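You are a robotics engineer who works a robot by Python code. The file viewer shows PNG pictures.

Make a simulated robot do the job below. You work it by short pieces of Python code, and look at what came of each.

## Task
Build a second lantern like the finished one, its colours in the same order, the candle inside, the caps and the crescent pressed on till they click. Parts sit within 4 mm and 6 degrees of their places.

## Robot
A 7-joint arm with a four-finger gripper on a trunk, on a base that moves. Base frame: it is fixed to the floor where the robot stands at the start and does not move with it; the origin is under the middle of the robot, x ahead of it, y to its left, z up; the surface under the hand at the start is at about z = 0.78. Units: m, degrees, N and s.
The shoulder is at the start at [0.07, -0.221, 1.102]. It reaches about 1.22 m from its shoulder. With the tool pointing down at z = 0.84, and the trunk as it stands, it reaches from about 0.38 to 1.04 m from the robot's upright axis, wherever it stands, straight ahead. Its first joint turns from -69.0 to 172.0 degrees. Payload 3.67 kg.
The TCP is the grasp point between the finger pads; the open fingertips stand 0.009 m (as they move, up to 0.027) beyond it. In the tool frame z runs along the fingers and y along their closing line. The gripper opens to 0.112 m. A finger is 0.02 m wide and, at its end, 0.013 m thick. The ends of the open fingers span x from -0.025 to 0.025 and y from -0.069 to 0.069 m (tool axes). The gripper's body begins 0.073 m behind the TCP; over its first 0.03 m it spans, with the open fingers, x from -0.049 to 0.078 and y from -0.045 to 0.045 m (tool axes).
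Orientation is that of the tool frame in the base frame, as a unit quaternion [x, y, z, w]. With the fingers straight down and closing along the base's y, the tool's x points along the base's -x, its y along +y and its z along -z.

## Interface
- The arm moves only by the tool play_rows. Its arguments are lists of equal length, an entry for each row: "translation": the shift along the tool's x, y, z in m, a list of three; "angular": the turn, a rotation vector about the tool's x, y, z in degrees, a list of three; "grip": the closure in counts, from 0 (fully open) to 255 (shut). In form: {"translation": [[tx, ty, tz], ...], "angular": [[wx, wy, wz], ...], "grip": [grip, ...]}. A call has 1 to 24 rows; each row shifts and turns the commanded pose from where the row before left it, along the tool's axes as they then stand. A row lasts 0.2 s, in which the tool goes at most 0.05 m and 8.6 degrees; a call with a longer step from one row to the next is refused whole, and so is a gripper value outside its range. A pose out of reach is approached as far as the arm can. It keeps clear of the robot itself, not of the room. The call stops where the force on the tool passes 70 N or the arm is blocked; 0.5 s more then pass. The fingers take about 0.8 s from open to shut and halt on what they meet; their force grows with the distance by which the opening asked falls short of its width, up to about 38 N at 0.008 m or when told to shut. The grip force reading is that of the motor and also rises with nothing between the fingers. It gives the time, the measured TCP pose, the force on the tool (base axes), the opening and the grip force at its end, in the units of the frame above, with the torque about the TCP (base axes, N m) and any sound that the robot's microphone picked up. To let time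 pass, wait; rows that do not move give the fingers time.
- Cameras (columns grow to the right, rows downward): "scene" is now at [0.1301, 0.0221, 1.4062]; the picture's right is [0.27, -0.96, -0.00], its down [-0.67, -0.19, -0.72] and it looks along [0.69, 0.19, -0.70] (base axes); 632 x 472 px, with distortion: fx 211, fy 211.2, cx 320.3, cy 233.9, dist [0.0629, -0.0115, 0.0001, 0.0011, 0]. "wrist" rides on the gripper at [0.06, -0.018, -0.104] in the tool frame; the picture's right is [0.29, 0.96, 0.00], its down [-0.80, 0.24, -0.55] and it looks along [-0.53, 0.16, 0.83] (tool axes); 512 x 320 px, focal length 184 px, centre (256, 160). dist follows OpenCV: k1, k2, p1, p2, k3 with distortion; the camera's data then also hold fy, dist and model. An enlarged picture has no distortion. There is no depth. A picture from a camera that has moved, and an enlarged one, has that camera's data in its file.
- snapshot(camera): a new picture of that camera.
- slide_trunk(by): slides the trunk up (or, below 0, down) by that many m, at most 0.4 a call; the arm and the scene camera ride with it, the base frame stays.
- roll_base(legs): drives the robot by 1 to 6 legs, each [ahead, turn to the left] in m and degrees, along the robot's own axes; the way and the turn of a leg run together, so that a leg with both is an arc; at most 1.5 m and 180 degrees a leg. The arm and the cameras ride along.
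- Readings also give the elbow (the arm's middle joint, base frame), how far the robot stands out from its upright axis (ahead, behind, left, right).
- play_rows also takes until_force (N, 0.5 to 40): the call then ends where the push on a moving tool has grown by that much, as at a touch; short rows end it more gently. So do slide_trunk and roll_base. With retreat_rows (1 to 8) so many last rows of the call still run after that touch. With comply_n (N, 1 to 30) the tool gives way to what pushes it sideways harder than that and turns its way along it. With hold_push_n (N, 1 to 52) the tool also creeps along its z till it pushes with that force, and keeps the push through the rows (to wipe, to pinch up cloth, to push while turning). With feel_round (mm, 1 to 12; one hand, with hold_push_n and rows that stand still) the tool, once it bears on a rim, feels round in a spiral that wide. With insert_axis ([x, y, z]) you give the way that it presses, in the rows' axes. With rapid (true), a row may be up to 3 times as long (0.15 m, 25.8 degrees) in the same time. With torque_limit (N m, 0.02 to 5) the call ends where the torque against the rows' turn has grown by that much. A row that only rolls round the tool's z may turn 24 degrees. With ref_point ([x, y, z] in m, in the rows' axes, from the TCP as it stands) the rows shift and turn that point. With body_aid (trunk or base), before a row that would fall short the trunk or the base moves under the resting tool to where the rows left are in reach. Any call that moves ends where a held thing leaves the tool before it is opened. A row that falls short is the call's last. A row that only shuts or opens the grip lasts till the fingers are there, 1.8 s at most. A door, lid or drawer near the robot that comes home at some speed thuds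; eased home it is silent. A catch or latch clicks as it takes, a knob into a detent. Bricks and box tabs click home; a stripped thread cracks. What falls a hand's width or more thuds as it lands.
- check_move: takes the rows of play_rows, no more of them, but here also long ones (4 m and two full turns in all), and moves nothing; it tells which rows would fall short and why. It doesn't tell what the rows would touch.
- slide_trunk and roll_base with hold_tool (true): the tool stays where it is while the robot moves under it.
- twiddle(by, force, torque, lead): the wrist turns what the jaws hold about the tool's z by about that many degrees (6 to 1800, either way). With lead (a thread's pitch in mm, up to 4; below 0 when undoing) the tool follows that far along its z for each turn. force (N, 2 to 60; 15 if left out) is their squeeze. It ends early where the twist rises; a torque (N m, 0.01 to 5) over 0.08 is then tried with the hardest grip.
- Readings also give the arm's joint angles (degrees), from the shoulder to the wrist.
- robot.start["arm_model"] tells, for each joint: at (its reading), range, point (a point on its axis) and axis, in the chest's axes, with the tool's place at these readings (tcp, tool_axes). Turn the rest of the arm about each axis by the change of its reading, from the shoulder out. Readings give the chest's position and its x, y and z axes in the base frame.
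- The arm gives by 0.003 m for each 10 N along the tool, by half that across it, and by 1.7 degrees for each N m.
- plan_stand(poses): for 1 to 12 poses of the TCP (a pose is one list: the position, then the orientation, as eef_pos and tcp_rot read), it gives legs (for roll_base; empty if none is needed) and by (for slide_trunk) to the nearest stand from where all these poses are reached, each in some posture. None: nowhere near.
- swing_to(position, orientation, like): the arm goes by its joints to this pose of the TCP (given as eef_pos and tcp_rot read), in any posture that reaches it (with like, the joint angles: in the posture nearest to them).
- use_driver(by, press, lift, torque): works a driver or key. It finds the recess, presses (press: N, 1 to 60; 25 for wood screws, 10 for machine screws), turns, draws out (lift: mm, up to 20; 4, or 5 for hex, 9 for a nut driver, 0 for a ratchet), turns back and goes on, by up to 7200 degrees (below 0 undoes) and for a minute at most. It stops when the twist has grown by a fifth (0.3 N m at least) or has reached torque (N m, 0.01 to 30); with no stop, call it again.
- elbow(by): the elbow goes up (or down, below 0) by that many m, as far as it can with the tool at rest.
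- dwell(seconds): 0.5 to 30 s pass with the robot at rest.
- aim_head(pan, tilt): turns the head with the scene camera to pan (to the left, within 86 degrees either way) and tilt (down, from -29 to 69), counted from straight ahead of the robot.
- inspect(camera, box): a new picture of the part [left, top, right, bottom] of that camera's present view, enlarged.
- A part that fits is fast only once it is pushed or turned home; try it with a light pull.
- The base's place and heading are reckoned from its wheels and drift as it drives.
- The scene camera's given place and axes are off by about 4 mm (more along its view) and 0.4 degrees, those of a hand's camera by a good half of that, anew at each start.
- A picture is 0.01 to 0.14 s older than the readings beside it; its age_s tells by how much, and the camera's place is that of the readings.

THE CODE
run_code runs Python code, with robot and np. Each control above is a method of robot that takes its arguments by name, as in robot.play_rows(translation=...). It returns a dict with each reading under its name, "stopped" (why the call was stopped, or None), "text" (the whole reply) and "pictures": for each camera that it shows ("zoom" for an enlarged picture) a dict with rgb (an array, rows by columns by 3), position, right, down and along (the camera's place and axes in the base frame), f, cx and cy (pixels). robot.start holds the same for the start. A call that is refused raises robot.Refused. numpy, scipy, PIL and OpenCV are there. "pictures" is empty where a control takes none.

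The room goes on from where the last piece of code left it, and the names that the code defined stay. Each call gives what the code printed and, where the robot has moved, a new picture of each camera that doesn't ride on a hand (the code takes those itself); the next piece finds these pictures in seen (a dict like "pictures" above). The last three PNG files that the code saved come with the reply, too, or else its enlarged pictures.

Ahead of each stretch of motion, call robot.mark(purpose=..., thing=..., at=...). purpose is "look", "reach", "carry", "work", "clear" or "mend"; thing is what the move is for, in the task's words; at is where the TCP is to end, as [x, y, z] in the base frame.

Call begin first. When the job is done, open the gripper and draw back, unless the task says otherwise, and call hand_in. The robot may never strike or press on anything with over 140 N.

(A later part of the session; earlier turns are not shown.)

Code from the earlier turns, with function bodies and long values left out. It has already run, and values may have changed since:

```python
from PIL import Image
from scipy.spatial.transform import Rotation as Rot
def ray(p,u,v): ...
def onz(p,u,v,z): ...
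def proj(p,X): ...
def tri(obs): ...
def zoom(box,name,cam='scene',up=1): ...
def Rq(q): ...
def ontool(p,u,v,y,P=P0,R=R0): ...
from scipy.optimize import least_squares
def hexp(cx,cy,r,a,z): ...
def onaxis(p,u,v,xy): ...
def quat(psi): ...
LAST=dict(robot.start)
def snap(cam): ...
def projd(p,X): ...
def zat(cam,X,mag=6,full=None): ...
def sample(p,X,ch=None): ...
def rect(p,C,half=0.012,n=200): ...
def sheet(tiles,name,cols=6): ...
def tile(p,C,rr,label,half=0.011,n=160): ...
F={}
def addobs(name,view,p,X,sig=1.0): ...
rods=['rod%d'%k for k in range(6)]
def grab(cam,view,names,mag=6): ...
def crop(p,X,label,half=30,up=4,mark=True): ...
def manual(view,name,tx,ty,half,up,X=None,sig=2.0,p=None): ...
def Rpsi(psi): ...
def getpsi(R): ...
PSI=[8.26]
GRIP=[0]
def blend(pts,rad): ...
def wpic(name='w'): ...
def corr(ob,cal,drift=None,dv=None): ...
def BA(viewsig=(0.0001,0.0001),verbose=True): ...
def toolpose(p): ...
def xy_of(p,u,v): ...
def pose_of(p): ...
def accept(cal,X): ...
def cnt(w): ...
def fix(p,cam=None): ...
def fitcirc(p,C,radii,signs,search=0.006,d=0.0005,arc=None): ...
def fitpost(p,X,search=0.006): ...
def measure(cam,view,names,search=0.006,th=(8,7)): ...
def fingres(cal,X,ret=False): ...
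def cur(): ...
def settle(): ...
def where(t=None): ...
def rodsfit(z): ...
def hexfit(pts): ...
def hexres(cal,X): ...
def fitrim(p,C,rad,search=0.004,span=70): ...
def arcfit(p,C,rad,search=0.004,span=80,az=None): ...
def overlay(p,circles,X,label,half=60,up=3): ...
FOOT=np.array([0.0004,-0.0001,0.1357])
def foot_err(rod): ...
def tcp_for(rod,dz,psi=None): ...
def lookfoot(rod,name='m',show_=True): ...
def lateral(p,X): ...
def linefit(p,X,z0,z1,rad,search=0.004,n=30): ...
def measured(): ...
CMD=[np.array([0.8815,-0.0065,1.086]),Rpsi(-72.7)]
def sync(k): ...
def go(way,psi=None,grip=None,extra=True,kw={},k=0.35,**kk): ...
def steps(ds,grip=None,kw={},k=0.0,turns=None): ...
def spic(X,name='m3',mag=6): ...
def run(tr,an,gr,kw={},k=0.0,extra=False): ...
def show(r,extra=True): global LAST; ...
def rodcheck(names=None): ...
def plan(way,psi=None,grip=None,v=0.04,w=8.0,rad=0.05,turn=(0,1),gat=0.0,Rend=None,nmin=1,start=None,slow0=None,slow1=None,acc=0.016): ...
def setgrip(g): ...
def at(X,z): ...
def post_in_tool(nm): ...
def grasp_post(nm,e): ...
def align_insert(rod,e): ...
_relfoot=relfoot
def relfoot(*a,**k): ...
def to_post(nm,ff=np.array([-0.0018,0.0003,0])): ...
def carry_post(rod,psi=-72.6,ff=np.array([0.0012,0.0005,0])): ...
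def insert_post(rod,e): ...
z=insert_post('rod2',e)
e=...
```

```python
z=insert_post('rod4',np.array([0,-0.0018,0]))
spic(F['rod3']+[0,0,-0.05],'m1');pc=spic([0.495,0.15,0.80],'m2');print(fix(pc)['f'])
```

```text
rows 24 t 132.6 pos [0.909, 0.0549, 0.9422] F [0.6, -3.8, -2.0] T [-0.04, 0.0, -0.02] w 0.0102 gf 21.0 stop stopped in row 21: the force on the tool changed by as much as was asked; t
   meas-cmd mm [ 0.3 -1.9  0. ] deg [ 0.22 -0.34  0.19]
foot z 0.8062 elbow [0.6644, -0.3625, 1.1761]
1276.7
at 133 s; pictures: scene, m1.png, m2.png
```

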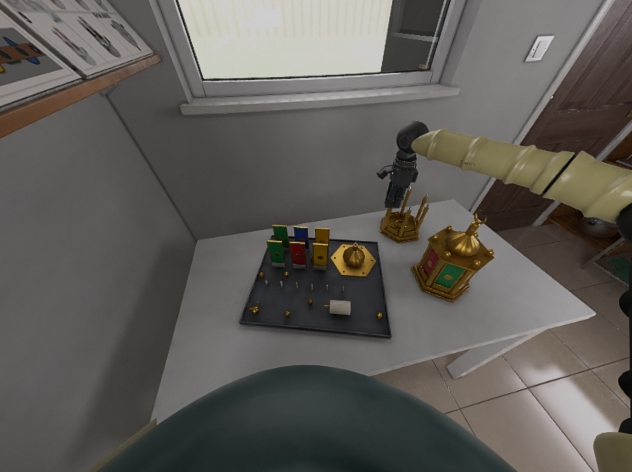

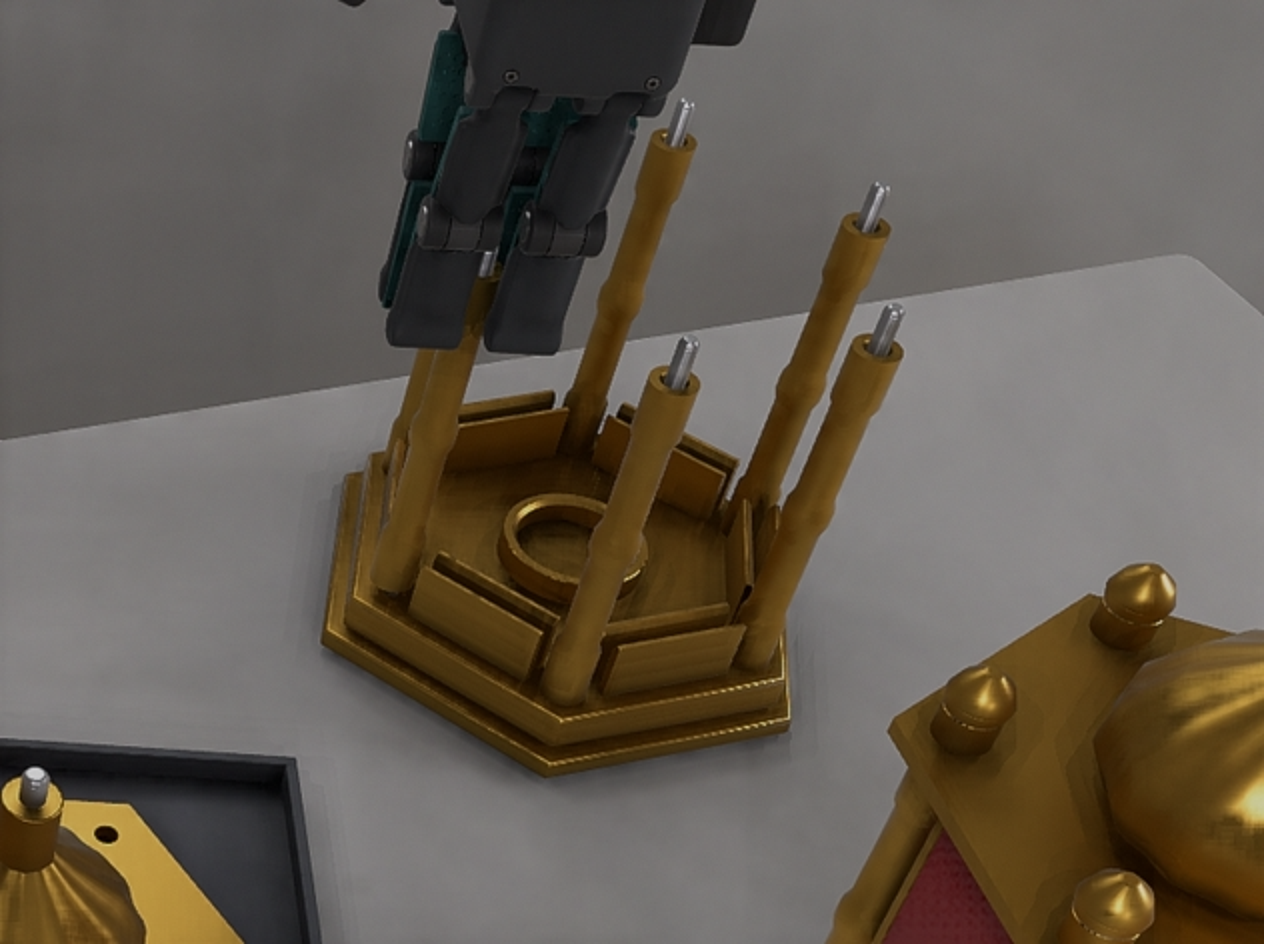

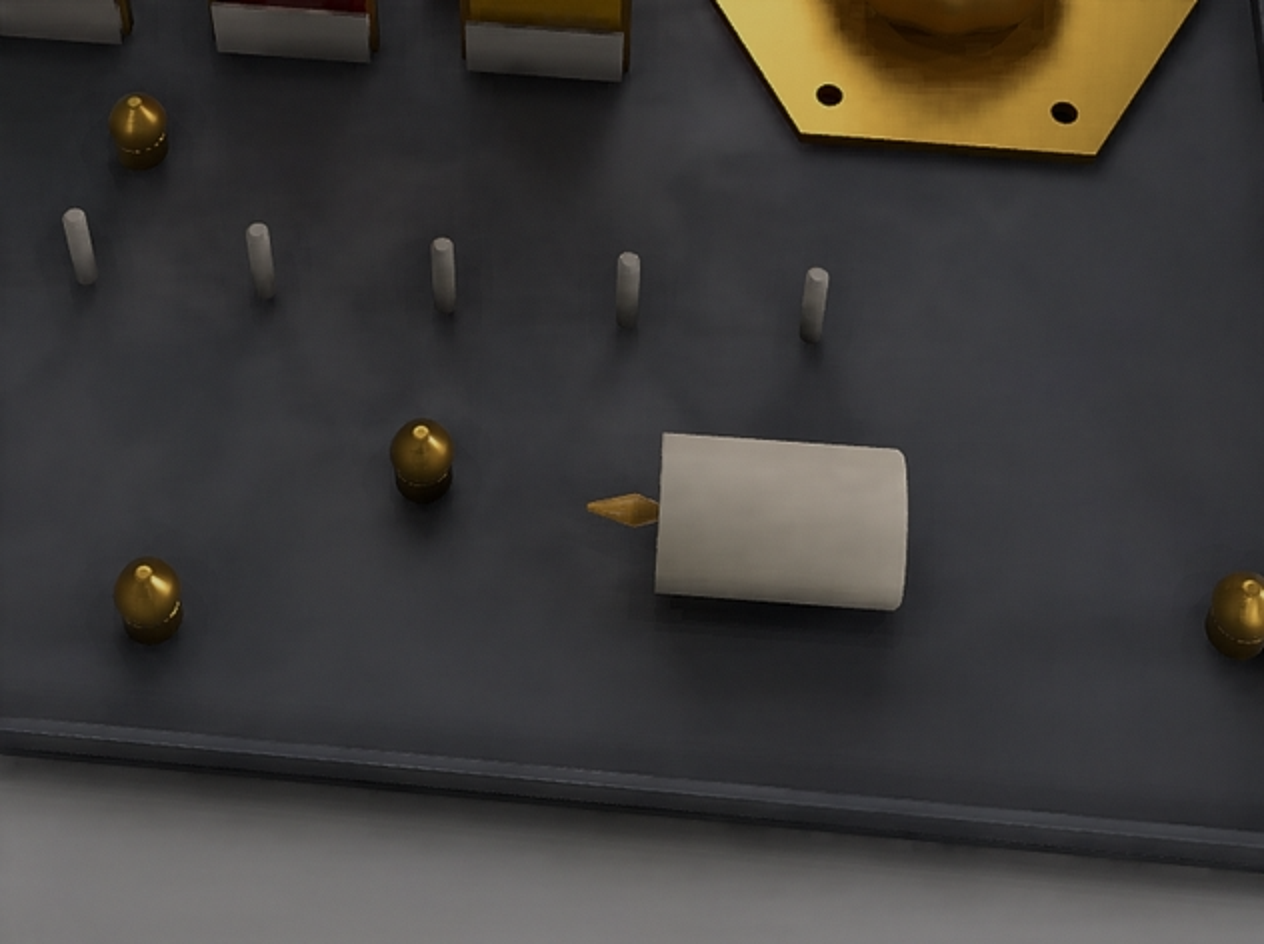

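```python
steps([[0,-0.0012,-0.002],[0,0,-0.002]])
robot.mark(purpose='clear',thing='post',at=at(CMD[0],1.0).tolist())
setgrip(cnt(0.044));CMD[0][:2]=F['rod4'][:2]
pcf=fix(pc);zc=0.8047
ctop=onz(pcf,660/2+.25,514/2+.25,zc);cbot=onz(pcf,903/2+.25,530/2+.25,zc);cfl=onz(pcf,588/2+.25,507/2+.25,zc)
ev=(cfl-cbot)/np.linalg.norm(cfl-cbot);print(ctop,cbot,cfl,np.degrees(np.arctan2(ev[1],ev[0])))
AM=robot.start['arm_model'];q0=np.array(AM['at']);PT=np.array(AM['point']);AX=np.array(AM['axis']);AX/=np.linalg.norm(AX,axis=1)[:,None];RG=np.array(AM['range'])
def fk(q):
    Cp=np.array(LAST['chest position']);Cr=np.array(LAST['chest axes']).T
    Rm=np.eye(3);t=np.zeros(3);pts=[]
    for i in range(7):
        pts.append(Rm@PT[i]+t);Ri=Rot.from_rotvec(AX[i]*np.radians(q[i]-q0[i])).as_matrix();t=t+Rm@(PT[i]-Ri@PT[i]);Rm=Rm@Ri
    return Cp+Cr@(Rm@np.array(AM['tcp'])+t),Cr@Rm@np.array(AM['tool_axes']).T,np.array([Cp+Cr@p for p in pts])
print(fk(LAST['joint angles'])[0],fk(LAST['joint angles'])[2][3],LAST['elbow'])
def ik(P,R,ez,qs):
    def f(q):
        p,r_,pts=fk(q);return np.r_[(p-P)*100,Rot.from_matrix(r_@R.T).as_rotvec()*30,(pts[3,2]-ez)*10]
    s=least_squares(f,qs);return s.x,fk(s.x)[2],np.abs(s.fun).max()
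def lantern_gap(pts):
    best=9
    for a,b in((pts[1],pts[3]),(pts[3],pts[5])):
        X=a+np.linspace(0,1,40)[:,None]*(b-a);h=np.hypot(X[:,0]-0.750,X[:,1]+0.157)
        best=min(best,np.hypot(np.maximum(h-0.02,0),np.maximum(X[:,2]-1.07,0)).min(),np.hypot(np.maximum(h-0.085,0),np.maximum(X[:,2]-0.99,0)).min())
    return best-0.05
psc=np.degrees(np.arctan2(ev[1],ev[0]))-180
def tilted(psi,a): return Rpsi(psi)@Rot.from_rotvec([0,np.radians(a),0]).as_matrix()
Rpick=tilted(psc,-45);Rset=tilted(psc,45);print(Rpick[:,2],Rset[:,2])
Ppick=ctop-0.012*ev+[0,0,0.024];qs=np.array(LAST['joint angles'])
cc=np.array([0.9483,0.0009,0.870])
for nm,P_,R_ in(('pick',Ppick,Rpick),('set',Ppick+[0.01,-0.04,0.005],Rset),('regrasp',at(Ppick,0.853),Rpsi(psc)),('base',cc,Rpsi(-83))):
    for ez in(1.15,1.22,1.28,1.33):
        q,pts,err=ik(P_,R_,ez,qs);print(nm,ez,q.round(0),pts[3].round(3),'gap %.3f'%lantern_gap(pts),'ok' if err<0.01 and ((q>RG[:,0])&(q<RG[:,1])).all() else 'NO')
```

```text
rows 2 t 133.2 pos [0.9073, 0.055, 0.9394] F [0.5, -3.5, -0.9] T [-0.04, 0.0, 0.0] w 0.0102 gf 21.5 stop None
   meas-cmd mm [0.8 0.2 1.5] deg [ 0.2  -0.36  0.15]
rows 1 t 134.1 pos [0.9084, 0.055, 0.9378] F [-0.2, -0.5, -0.1] T [-0.03, 0.02, 0.0] w 0.0441 gf 0.2 stop None
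   ** mean force [-0.26, -1.19, 0.21]
   meas-cmd mm [0.4 1.3 0.5] deg [ 0.26 -0.11 -0.07]
[0.4889 0.1406 0.8047] [0.5087 0.0836 0.8047] [0.4836 0.1578 0.8047] 108.73944780088365
[0.9077 0.0542 0.9388] [ 0.6624 -0.3602  1.172 ] [0.6646, -0.3601, 1.1741]
[ 0.2272 -0.6696 -0.7071] [-0.2272  0.6696 -0.7071]
pick 1.15 [ 97.   1.  71. 120. 100. 113.  18.] [ 0.679 -0.108  1.15 ] gap 0.054 ok
pick 1.22 [105.  -2.  65. 120. 104. 104.  16.] [ 0.662 -0.081  1.22 ] gap 0.128 ok
pick 1.28 [112.  -6.  60. 120. 108.  95.  13.] [ 0.635 -0.051  1.28 ] gap 0.199 ok
pick 1.33 [119. -10.  56. 120. 112.  87.  10.] [ 0.6   -0.019  1.33 ] gap 0.261 ok
set 1.15 [100.  48.  62. 138.  94.  28. -20.] [ 0.589 -0.512  1.15 ] gap 0.060 ok
set 1.22 [110.  43.  50. 138.  99.  18. -23.] [ 0.597 -0.48   1.22 ] gap 0.063 ok
set 1.28 [118.  37.  41. 138. 110.  10. -32.] [ 0.6   -0.441  1.28 ] gap 0.068 ok
set 1.33 [124.  31.  35. 138. 165.   4. -85.] [ 0.598 -0.397  1.33 ] gap 0.072 NO
regrasp 1.15 [ 96.  23.  80. 133.  89.  81.   9.] [ 0.678 -0.309  1.15 ] gap 0.072 ok
regrasp 1.22 [105.  22.  73. 133.  92.  72.   8.] [ 0.67  -0.294  1.22 ] gap 0.106 ok
regrasp 1.28 [112.  19.  66. 133.  95.  64.   8.] [ 0.655 -0.275  1.28 ] gap 0.142 ok
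regrasp 1.33 [119.  16.  61. 133.  98.  57.   7.] [ 0.636 -0.253  1.33 ] gap 0.175 ok
base 1.15 [ 97.  31.  78.  81.  97.  82. -40.] [ 0.659 -0.379  1.15 ] gap 0.016 ok
base 1.22 [106.  28.  62.  81. 108.  73. -42.] [ 0.654 -0.358  1.22 ] gap 0.042 ok
base 1.28 [114.  24.  48.  81. 119.  65. -46.] [ 0.646 -0.322  1.28 ] gap 0.064 ok
base 1.33 [120.  17.  35.  81. 132.  57. -52.] [ 0.634 -0.274  1.33 ] gap 0.085 ok
at 134 s; pictures: scene
```

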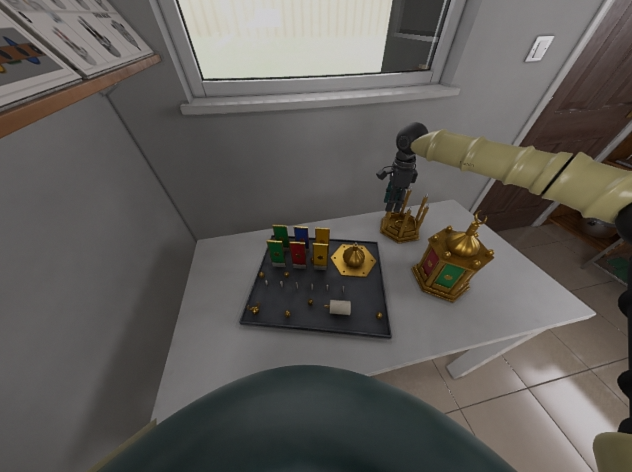

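```python
robot.mark(purpose='mend',thing='candle',at=Ppick.tolist())
show(robot.elbow(by=0.10));sync(0)
pre=Ppick-0.05*Rpick[:,2]+[-0.001,0,0]
way=[at(CMD[0],1.02),at(pre-0.04*Rpick[:,2],1.02),pre-0.045*Rpick[:,2],pre]
kk=dict(v=0.042,rad=[0.045,0.06,0.02],slow0=(0.03,0.015),slow1=(0.025,0.012),turn=(0.3,0.9),Rend=Rpick,gat=0.2)
tr,an,gr,_,_=plan(way,psc,cnt(0.066),start=tuple(CMD),**kk);print(len(tr),np.abs(an).max(),robot.check_move(translation=tr[:24],angular=an[:24],grip=gr[:24])['text'])
def getpsi(R):
    y=R[:,1];return (np.degrees(np.arctan2(y[1],y[0]))-90+180)%360-180
r=go(way,psc,cnt(0.066),**kk)
wpic();spic(Ppick,'m3',5);
```

```text
t 135.3 pos [0.9083, 0.0551, 0.9382] F [-0.8, -0.4, -0.3] T [0.0, 0.0, -0.03] w 0.0441 gf 0.1 stop None
   q [112.0, 25.7, 62.9, 85.5, 111.6, 75.3, -46.9] elbow [0.645, -0.336, 1.2688]
   meas-cmd mm [0.3 0.2 0.9] deg [ 0.19 -0.22 -0.08]
21 5.4676541361495135 every row is in reach
rows 21 t 140.0 pos [0.4803, 0.164, 0.8637] F [-0.9, -0.4, 1.2] T [-0.01, -0.03, -0.01] w 0.0658 gf 0.0 stop None
   q [123.3, -13.1, 58.6, 117.2, 117.8, 87.8, 8.2] elbow [0.5711, 0.0005, 1.363]
   meas-cmd mm [0.5 0.6 0.4] deg [ 0.1   0.11 -0.32]
at 140 s; pictures: scene, w.png, m3.png
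```

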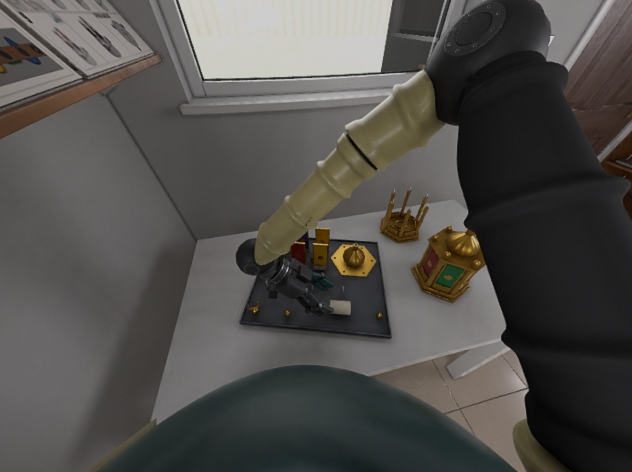

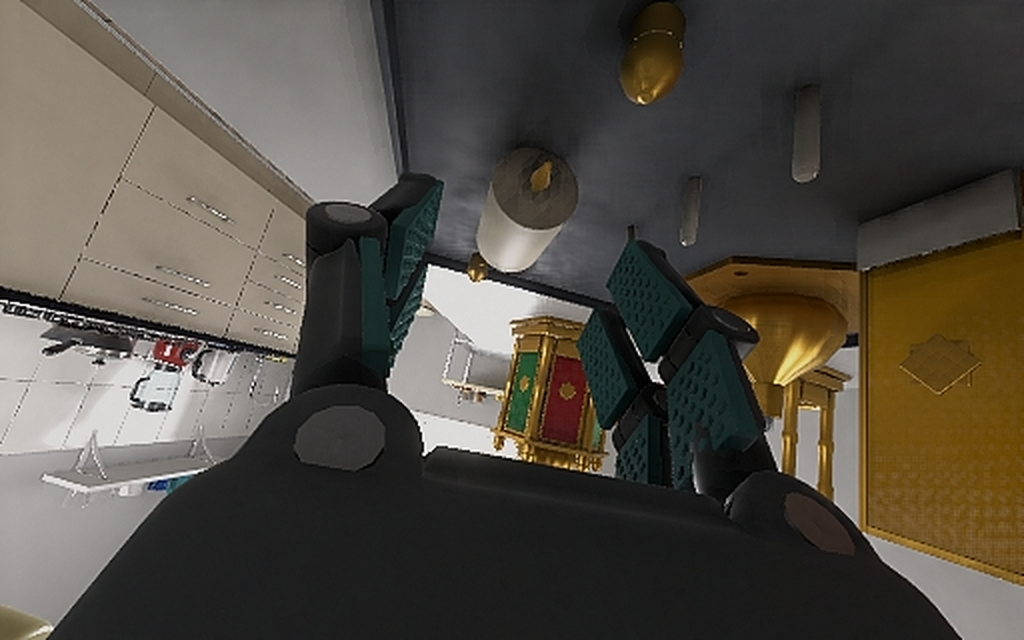

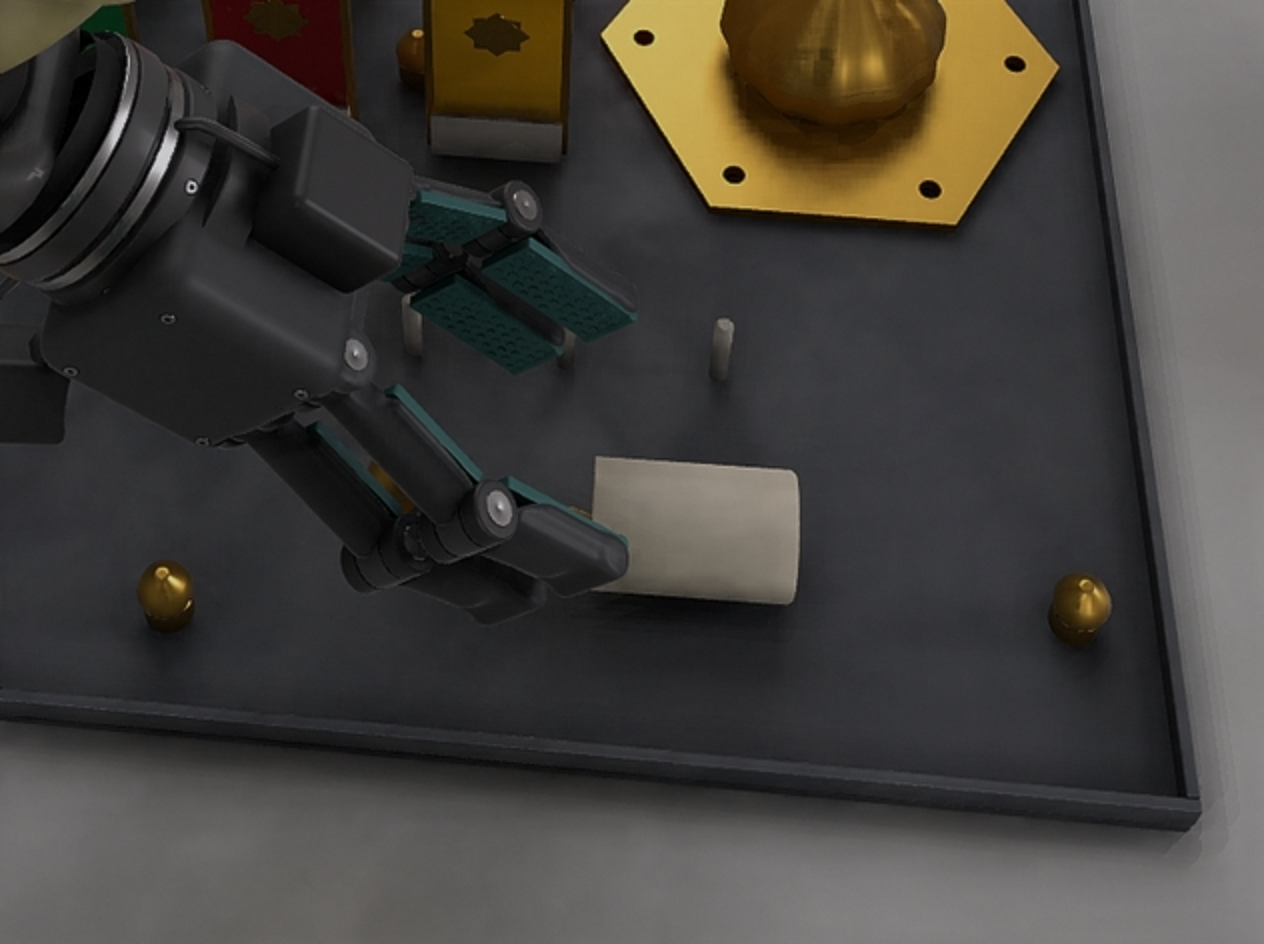

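```python
settle()
B=grab('wrist','w8',['cap2','cap4','lflame','hole4'])
sheet([crop(B[k],F[k],'w8 '+k,90,2) for k in B if k!='full'],'m2',4)
P,R=cur();print(R.T@(ctop-P),R.T@(cbot-P))
```

```text
[0.0259 0.0002 0.0592] [-0.0169  0.001   0.1018]
at 140 s; pictures: m2.png
```

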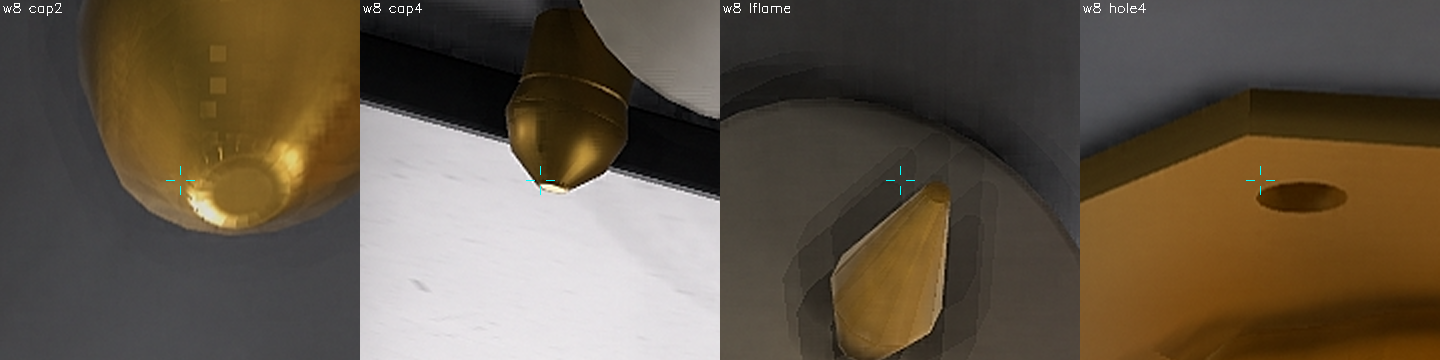

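```python
for nm,t in dict(cap2=(242,191),cap4=(552-360,189),lflame=(936-720,193),hole4=(1301-1080,197)).items(): manual('w8',nm,*t,90,2)
cal,X=BA((0.0005,0.001),False);print(fingres(cal,X,True)[0]);print({k:X[k] for k in('cap2','lflame','hole4','post4','rod3')})
tgt=Ppick.copy();tgt[2]=X['lflame'][2]+0.0245
r=go([tgt],v=0.011,Rend=Rpick,k=0.3,kw=dict(until_force=5))
wpic()
```

```text
cost 21.3 n 80 drift [ 0.0003 -0.0003 -0.0006]
scene [-0.4361 -0.6404  1.8115] [-0.0085  0.2214  0.2888] sd [0.71 0.89 0.91] [0.06 0.07 0.05]
wrist [-3.1248  0.5671  1.4185] [ 0.0373  0.1505 -0.0766] sd [0.35 0.56 0.64] [0.05 0.06 0.06]
big []
dv {'w0': [-0.32, -0.51, 0.0, -0.06, 0.02, -0.01], 'w1': [-0.2, 0.44, -0.39, 0.04, 0.01, 0.01], 'w2': [0.1, 0.33, -0.26, 0.0, -0.02, 0.06], 'w3': [-0.44, 0.16, 0.2, 0.02, 0.02, -0.05], 'w4': [0.04, 0.01, 0.1, 0.01, -0.01, 0.01], 'w5': [0.02, -0.33, -0.01, -0.02, -0.0, -0.0], 'w8': [-0.11, 0.18, -0.09, 0.01, 0.0, -0.0]}
[ 0.0005  0.0233  0.0002 -0.0018  0.0003]
{'cap2': array([0.4834, 0.2037, 0.8104]), 'lflame': array([0.4833, 0.158 , 0.8066]), 'hole4': array([0.636 , 0.1447, 0.7924]), 'post4': array([0.5473, 0.1725, 0.9171]), 'rod3': array([ 0.8807, -0.0072,  0.9487])}
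rows 5 t 142.3 pos [0.4933, 0.1293, 0.8303] F [0.0, -0.3, -0.5] T [-0.03, -0.01, -0.02] w 0.0658 gf 0.1 stop None
   q [121.4, -11.8, 54.3, 119.8, 113.9, 84.6, 9.4] elbow [0.5866, -0.0081, 1.3487]
   meas-cmd mm [-0.  -0.8 -0.5] deg [ 0.08  0.13 -0.28]
at 142 s; pictures: scene, w.png
```

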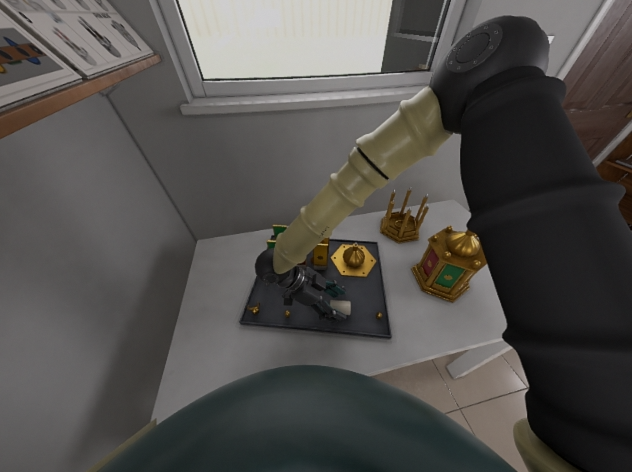

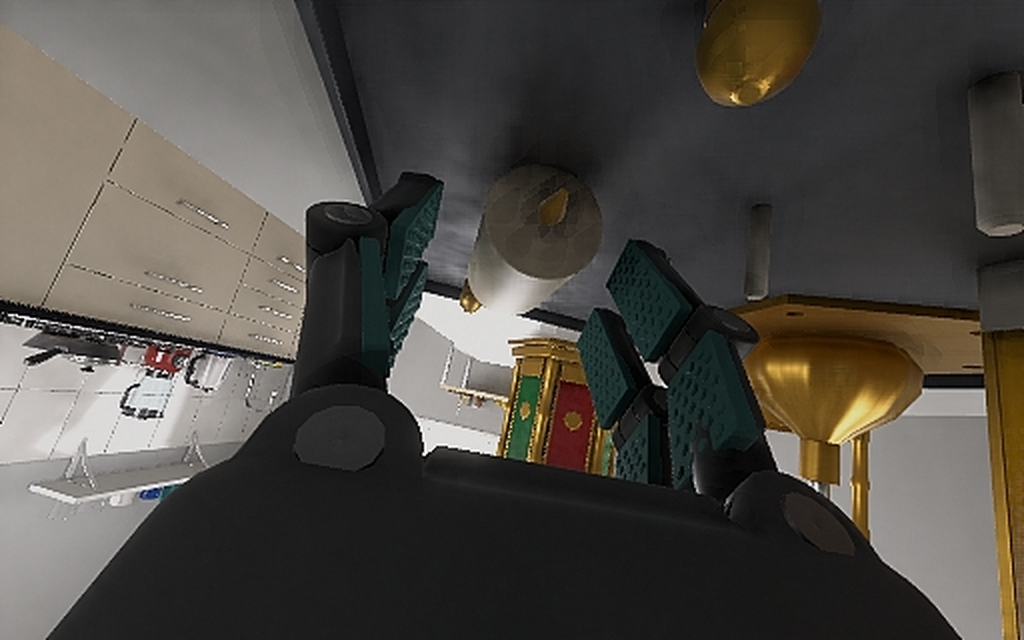

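```python
def rows_from(poses,grip=None):
    tr,an=[],[];Pp,Rp=CMD
    for Pn,Rn in poses:
        tr.append((Rp.T@(Pn-Pp)).tolist());an.append(np.degrees(Rot.from_matrix(Rp.T@Rn).as_rotvec()).tolist());Pp,Rp=Pn,Rn
    return tr,an,[int(GRIP[0] if grip is None else grip)]*len(tr)
def ease(u,a=0.2):
    u=np.clip(u,0,1);return float(np.where(u<a,u*u/(2*a),np.where(u>1-a,(1-a)-(1-u)**2/(2*a),u-a/2))/(1-a))
robot.mark(purpose='mend',thing='candle',at=[0.507,0.10,0.835])
setgrip(cnt(0.029))
Pm,Rm_=measured();C0=ctop-0.012*ev;cT=Rm_.T@(C0-Pm);print('contact in tool',cT)
C0=CMD[0]+CMD[1]@cT;C1=np.array([0.490,0.118,0.7855+0.048+0.008]);ps2=psc+25
poses=[];n=22
for i in range(1,n+1):
    u=i/n;k=ease((u-0.08)/0.84);Cz=C0[2]+(C1[2]+0.014-C0[2])*ease(u/0.3,0.4)-0.014*ease((u-0.78)/0.22,0.4)
    C=C0+(C1-C0)*k;C[2]=Cz;Rn=tilted(psc+25*k,-45+90*k);poses.append((C-Rn@cT,Rn))
tr,an,gr=rows_from(poses);print(np.linalg.norm(an,axis=1).round(1),robot.check_move(translation=tr,angular=an,grip=gr)['text'])
if 0.033<LAST['grip_width']<0.040:
    PSI[0]=ps2;r=run(tr,an,gr,k=0.3,extra=True);settle();wpic();pc=spic(C1,'m3')
```

```text
rows 1 t 143.1 pos [0.4933, 0.1294, 0.8303] F [-0.3, -0.2, 0.4] T [-0.01, 0.0, -0.03] w 0.0377 gf 32.8 stop None
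   ** mean force [-0.12, -0.04, 0.55]
   meas-cmd mm [ 0.   0.4 -0.4] deg [0.07 0.13 0.33]
contact in tool [ 0.0181 -0.      0.0184]
[0.1 0.  1.3 3.  4.7 6.1 6.3 6.3 6.3 6.3 6.3 6.3 6.3 6.3 6.3 6.3 6.1 4.7 3.  1.3 0.  0. ] every row is in reach
rows 22 t 148.0 pos [0.5098, 0.1001, 0.8421] F [0.0, -0.1, -0.1] T [-0.02, -0.04, 0.01] w 0.0377 gf 32.2 stop None
   q [93.8, 43.7, 72.0, 129.1, 120.9, 46.2, -59.7] elbow [0.6146, -0.4774, 1.1173]
   meas-cmd mm [ 0.8  0.9 -0. ] deg [-0.08 -0.22  0.1 ]
at 148 s; pictures: scene, w.png, m3.png
```

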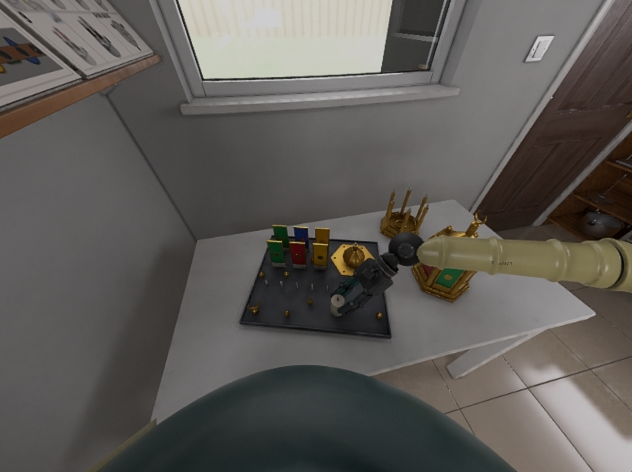

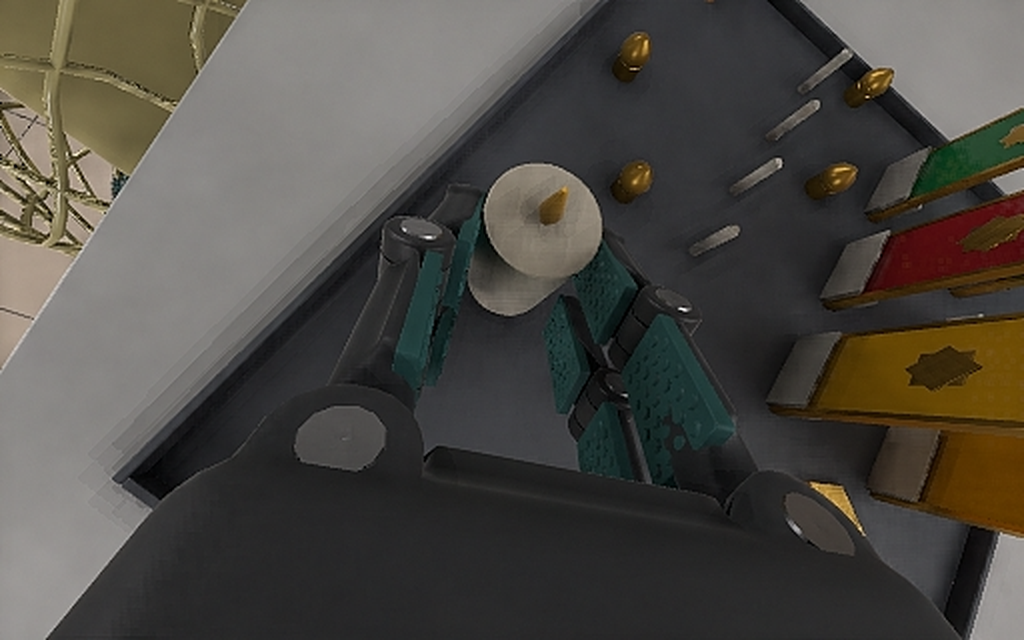

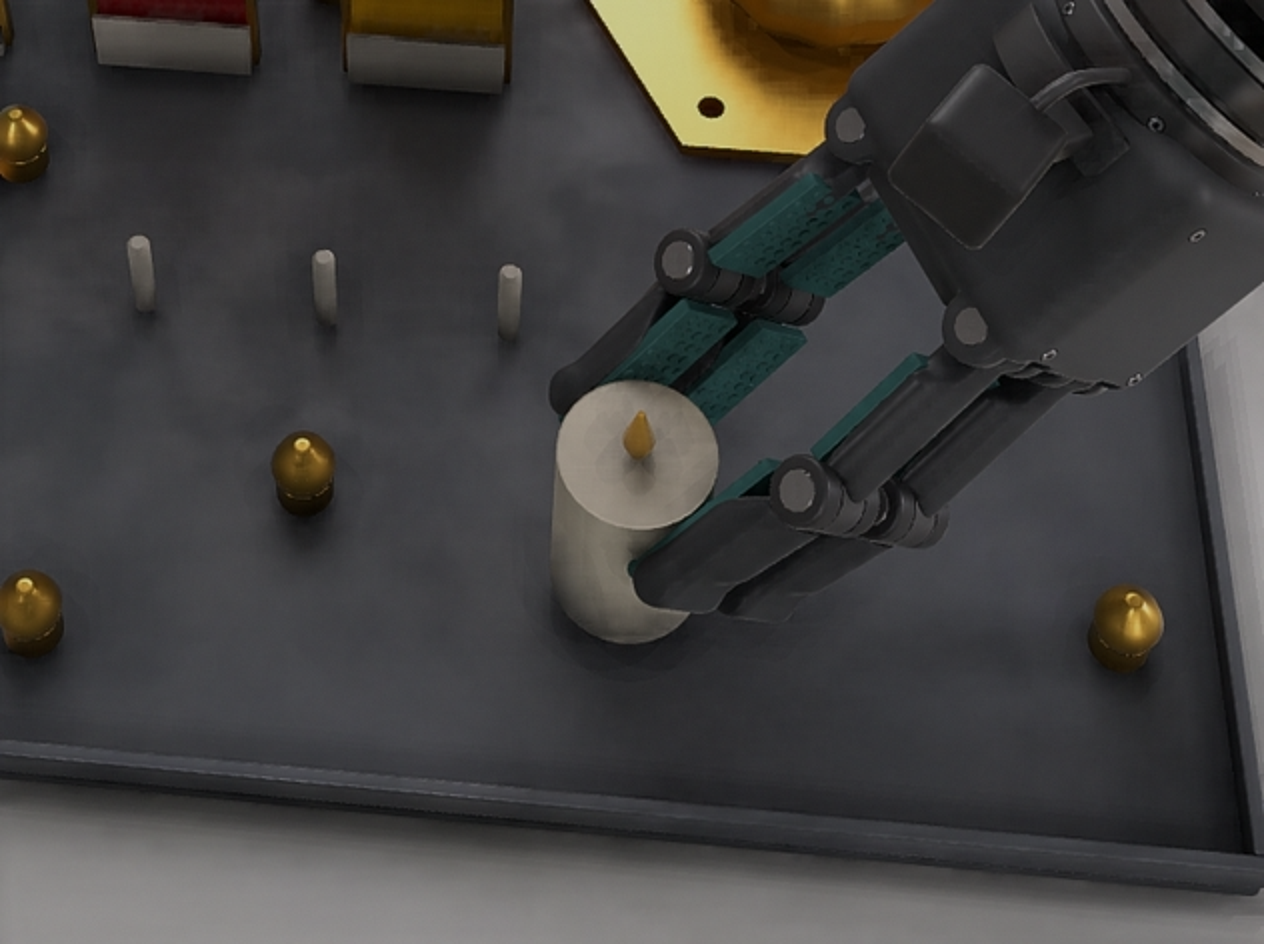

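```python
r=steps([[0,0,-0.002]]*2+[[0,0,-0.0012]]*7,kw=dict(until_force=3))
Pm,Rm_=measured();Cc=Pm+Rm_@cT;print('contact',Cc)
setgrip(cnt(0.066));settle()
pw=fix(zat('wrist',Cc+[0,0,0.012],2.5));Cw,rr,sc=fitcirc(pw,at(Cc,0.8455),[0.019],[0],0.005)
ps=fix(zat('scene',Cc+[0,0,0.012]));Cs,rr2,sc2=fitcirc(ps,at(Cc,0.8455),[0.019],[0],0.005)
ct,e=tri([(pw,*proj(pw,Cw)[0]),(ps,*proj(ps,Cs)[0])]);print(Cw,rr,sc,Cs,rr2,sc2,ct,e)
sheet([tile(pw,Cw,rr,'w',0.03,300),tile(ps,Cs,rr2,'s',0.03,300)],'m')
```

```text
rows 9 t 149.9 pos [0.5101, 0.0981, 0.8337] F [0.1, 0.2, 2.0] T [0.07, 0.07, 0.02] w 0.0377 gf 32.5 stop stopped in row 7: the force on the tool changed by as much as was asked; th
   meas-cmd mm [ 1.  -0.6  0. ] deg [-0.01 -0.05  0.06]
contact [0.4912 0.1176 0.8336]
rows 1 t 150.9 pos [0.5088, 0.0989, 0.8337] F [0.0, -0.2, 0.5] T [0.03, 0.01, 0.0] w 0.0657 gf 0.1 stop None
   ** mean force [0.36, 0.03, 0.38]
   meas-cmd mm [ 0.4  0.  -0.1] deg [-0.   -0.04  0.07]
[0.49   0.119  0.8455] [0.019] 7.79741690204899 [0.491  0.1192 0.8455] [0.019] 7.488680306066591 [0.4903 0.1188 0.8463] [np.float64(0.32), np.float64(0.32)]
at 151 s; pictures: scene, m.png
```

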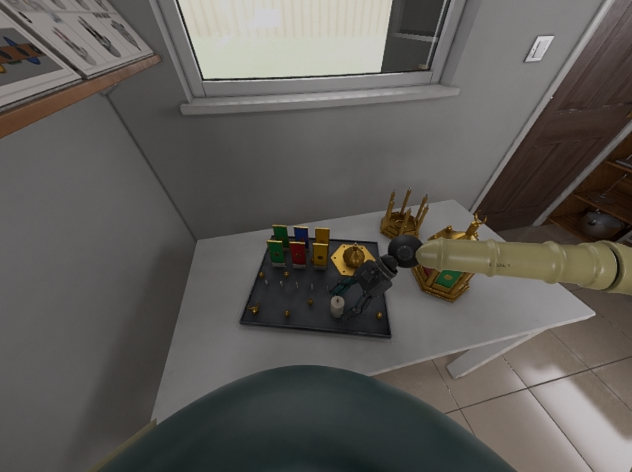

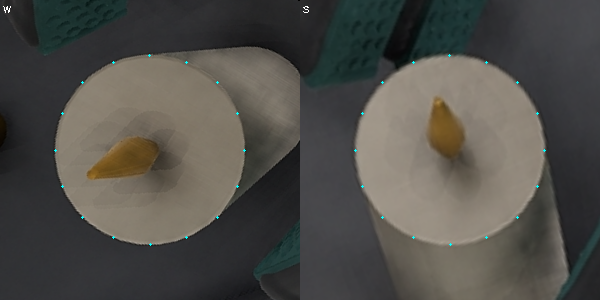

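```python
F['candle']=np.array([0.4903,0.1189,0.846]);tgt=at(F['candle'],0.853)
robot.mark(purpose='reach',thing='candle',at=tgt.tolist())
P_,R_=CMD[0].copy(),CMD[1].copy();n=12;E=Rot.from_matrix(R_.T@Rpsi(ps2)).as_rotvec()
poses=[(P_+(tgt-P_)*ease(i/n),R_@Rot.from_rotvec(E*ease(i/n)).as_matrix()) for i in range(1,n+1)]
r=run(*rows_from(poses),k=0.35,extra=True);settle()
P,R=cur();pw=fix(zat('wrist',F['candle'],2.5));Cw,rr,sc=fitcirc(pw,F['candle'],[0.019],[0],0.005);e=R.T@(Cw-P);print(e*1000,rr,sc)
wpic();
```

```text
rows 12 t 153.7 pos [0.4921, 0.1191, 0.8545] F [-0.4, 0.1, -0.1] T [0.02, 0.01, 0.01] w 0.0657 gf 0.0 stop None
   q [117.0, 18.1, 62.1, 134.4, 96.9, 59.2, -17.5] elbow [0.6407, -0.2721, 1.3161]
   meas-cmd mm [1.8 0.2 1. ] deg [ 0.24  0.04 -0.14]
[ 0.9075 -1.591   7.6258] [0.0188] 6.472707422931148
at 154 s; pictures: scene, w.png
```

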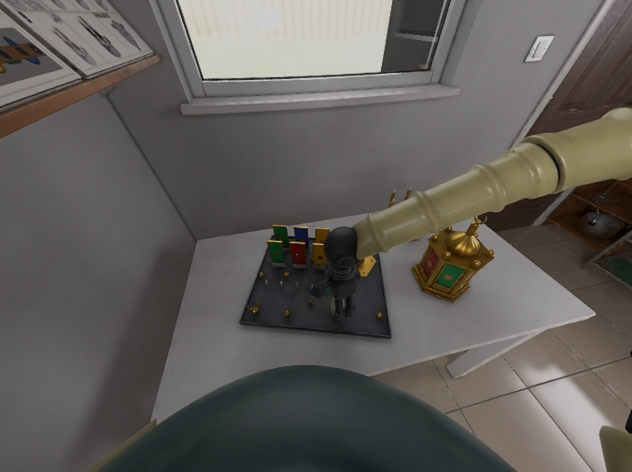

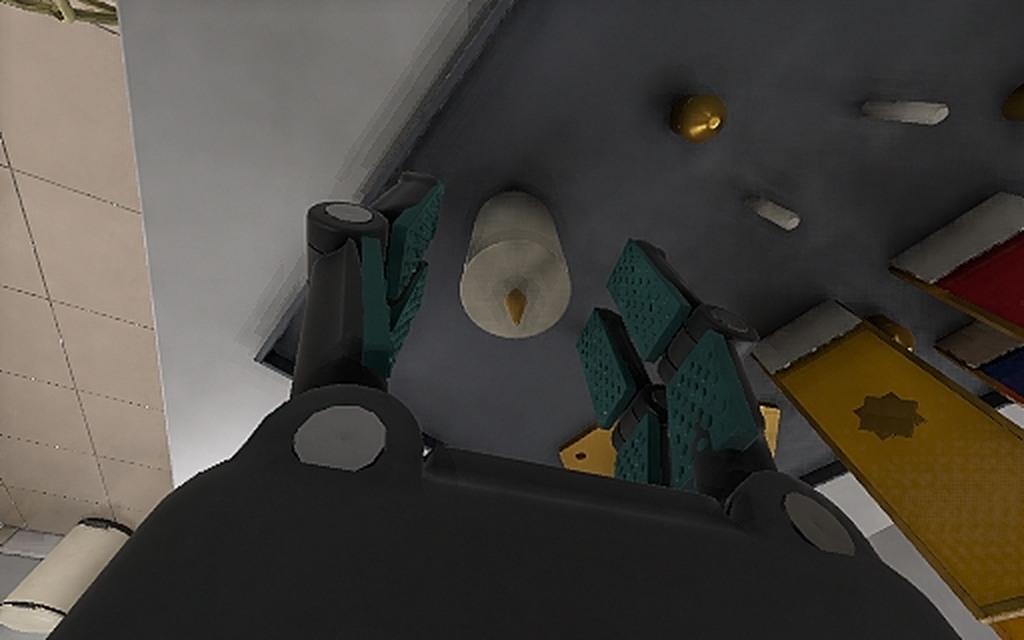

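```python
d=CMD[1]@np.array([e[0],e[1],0]);steps([d,[0,0,0]],grip=[cnt(0.05),cnt(0.029)]);CMD[0][:2]=F['candle'][:2]
CH=measured()[0][2]-0.786;print('candle foot below TCP',CH)
c,a,_=hexfit(np.array([F[n] for n in rods]));CEN=np.array([c.real,c.imag,0.802]);A0=np.degrees(np.angle(a))
tgt=at(CEN,0.802+CH+0.022)+[0.001,0.0005,0]
robot.mark(purpose='carry',thing='candle',at=at(CEN,0.802+CH).tolist())
if 0.033<LAST['grip_width']<0.040:
    r=go([at(CMD[0],1.07),at(tgt,1.07),tgt],A0-90,v=0.045,rad=[0.12,0.045],slow0=(0.015,0.016),slow1=(0.10,0.018),turn=(0.15,0.7))
    settle();wpic();spic(at(CEN,0.85),'m3')
    pw=fix(zat('wrist',at(CEN,0.815),3));Image.fromarray(pw['rgb']).resize((1024,640),Image.BICUBIC).save('m2.png')
```

```text
rows 2 t 154.6 pos [0.4905, 0.1184, 0.8525] F [-0.7, 0.5, 0.4] T [0.02, 0.01, 0.01] w 0.0367 gf 29.8 stop None
   meas-cmd mm [ 0.9  0.1 -0.9] deg [0.11 0.07 0.02]
candle foot below TCP 0.06649023047428249
rows 25 t 160.7 pos [0.9482, 0.0016, 0.8921] F [0.8, -0.4, -0.9] T [0.01, 0.0, -0.01] w 0.0367 gf 29.8 stop None
   q [109.8, 27.7, 59.1, 81.9, 111.2, 72.3, -42.8] elbow [0.6494, -0.3506, 1.2445]
   meas-cmd mm [-1.5 -0.6  1.1] deg [ 0.04 -0.13  0.29]
at 161 s; pictures: scene, w.png, m3.png, m2.png
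```

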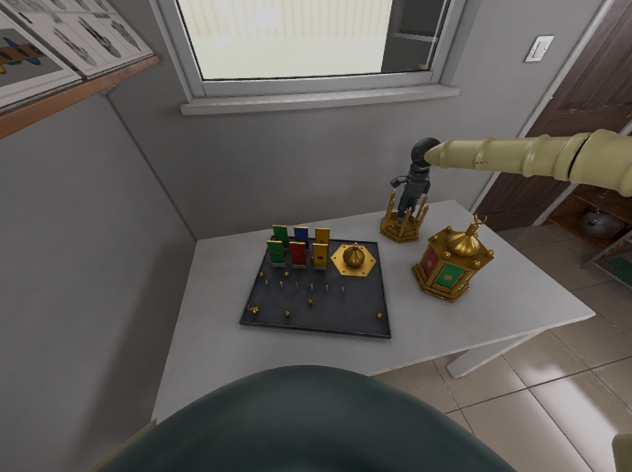

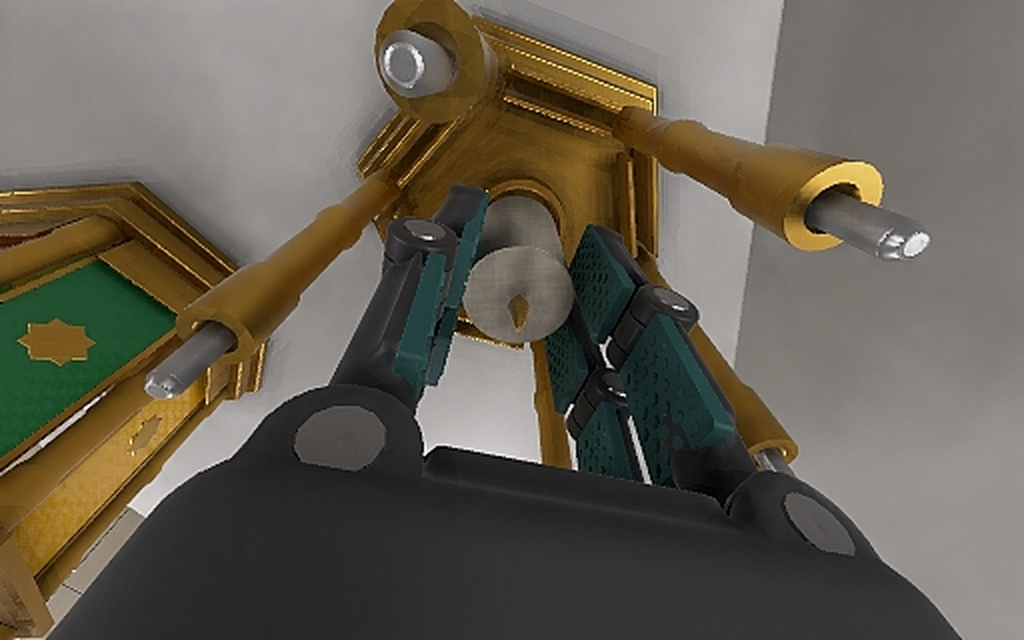

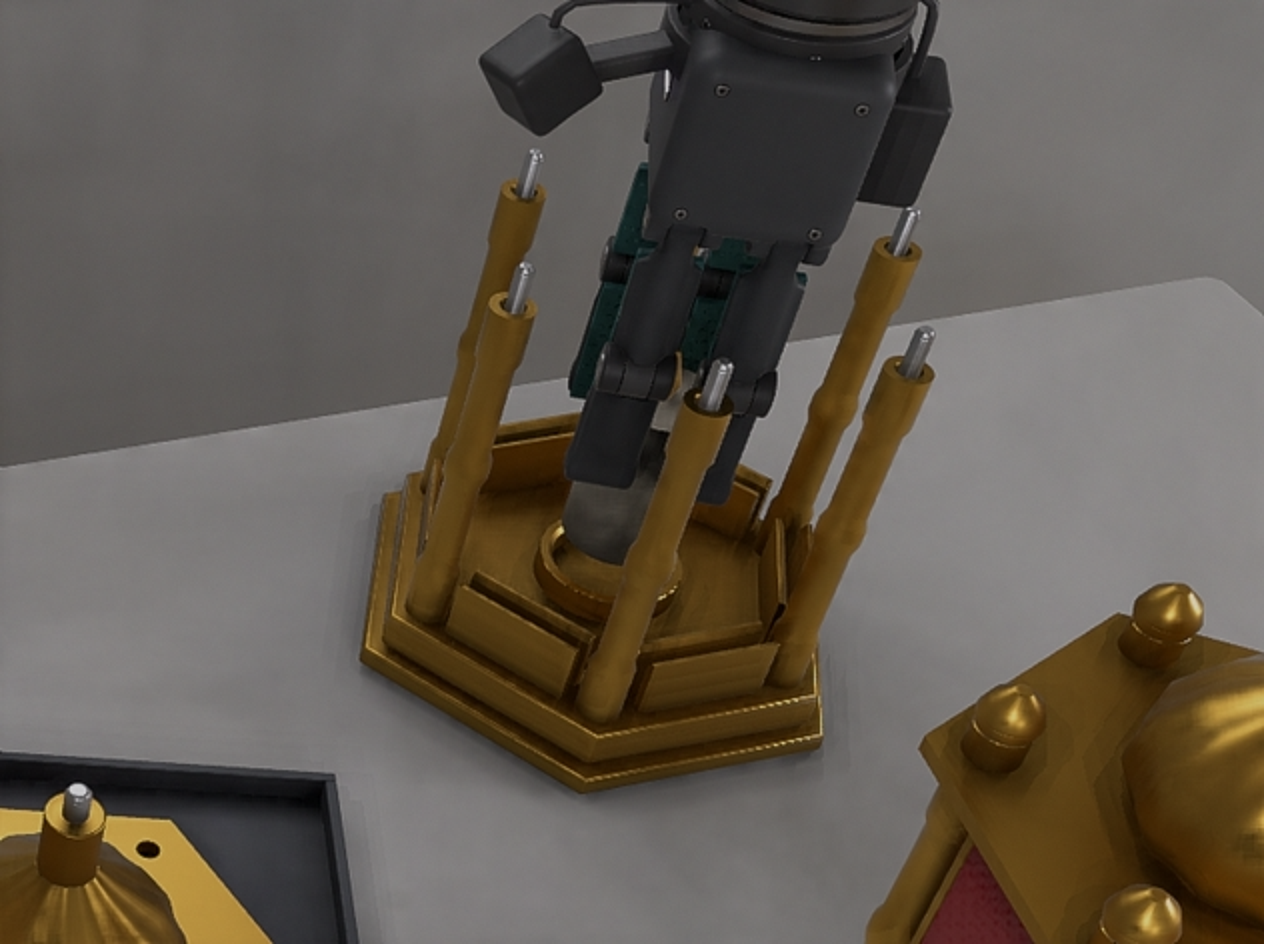

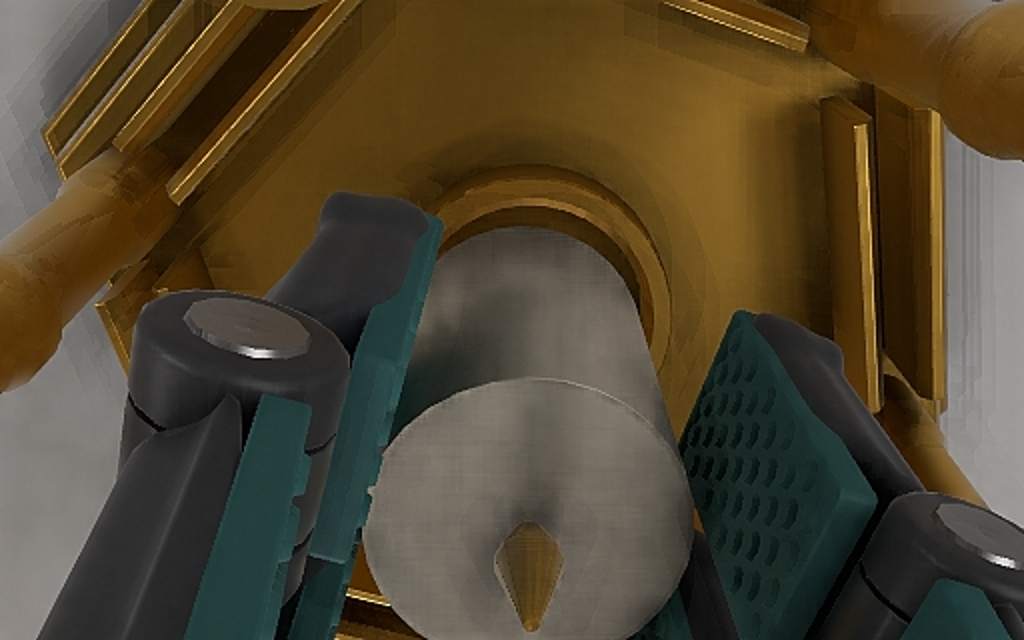

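```python
def rodtips(names,search=0.003):
    full=snap('wrist');out={};tiles=[]
    for n in names:
        u,v=projd(fix(full,'wrist'),F[n])[0]
        if not(8<u<504 and 8<v<312): continue
        p=fix(zat('wrist',F[n],6,full));C,rr,sc=fitcirc(p,F[n],[0.0015],[0],search,d=0.0003)
        out[n]=(C-F[n],rr[0],sc);tiles.append(tile(p,C,rr,n,0.006));print(n,((C-F[n])*1000).round(2),(rr*1000).round(2),round(sc,1))
    return out,tiles
o_,T=rodtips(['rod3','rod4','rod5'])
P,R=cur();X_=P+R@np.array([0,0,CH-0.06]);pw=fix(zat('wrist',X_,2.5));Cw,rr,sc=fitcirc(pw,X_,[0.019],[0],0.004)
Cb,sc2=arcfit(pw,P+R@np.array([0,0,CH]),0.0187,0.004,60)
print('top',(Cw-CEN)*1000,rr,'foot',(Cb-CEN)*1000,'hand',(P-CEN)*1000)
pr=fix(zat('wrist',at(CEN,0.812),3));Cr,sc3=arcfit(pr,at(CEN,0.812),0.0245,0.004,60);print('ring',(Cr-CEN)*1000,sc3)
sheet(T+[tile(pw,Cw,rr,'top',0.03),tile(pw,Cb,[0.0187],'foot',0.03),tile(pr,Cr,[0.0245],'ring',0.03)],'m')
```

```text
rod3 [ 1.61 -1.18  0.  ] [1.84] 4.8
rod4 [ 1.11 -2.25  0.  ] [1.63] 4.6
rod5 [ 0.72 -2.18  0.  ] [1.33] 6.5
top [-0.8521 -1.0227 82.6902] [0.0188] foot [-0.9128  1.8262 22.6904] hand [-0.7891 -0.6513 89.1804]
ring [ 1.15 -2.5  10.  ] 5.391755379331555
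at 161 s; pictures: m.png
```

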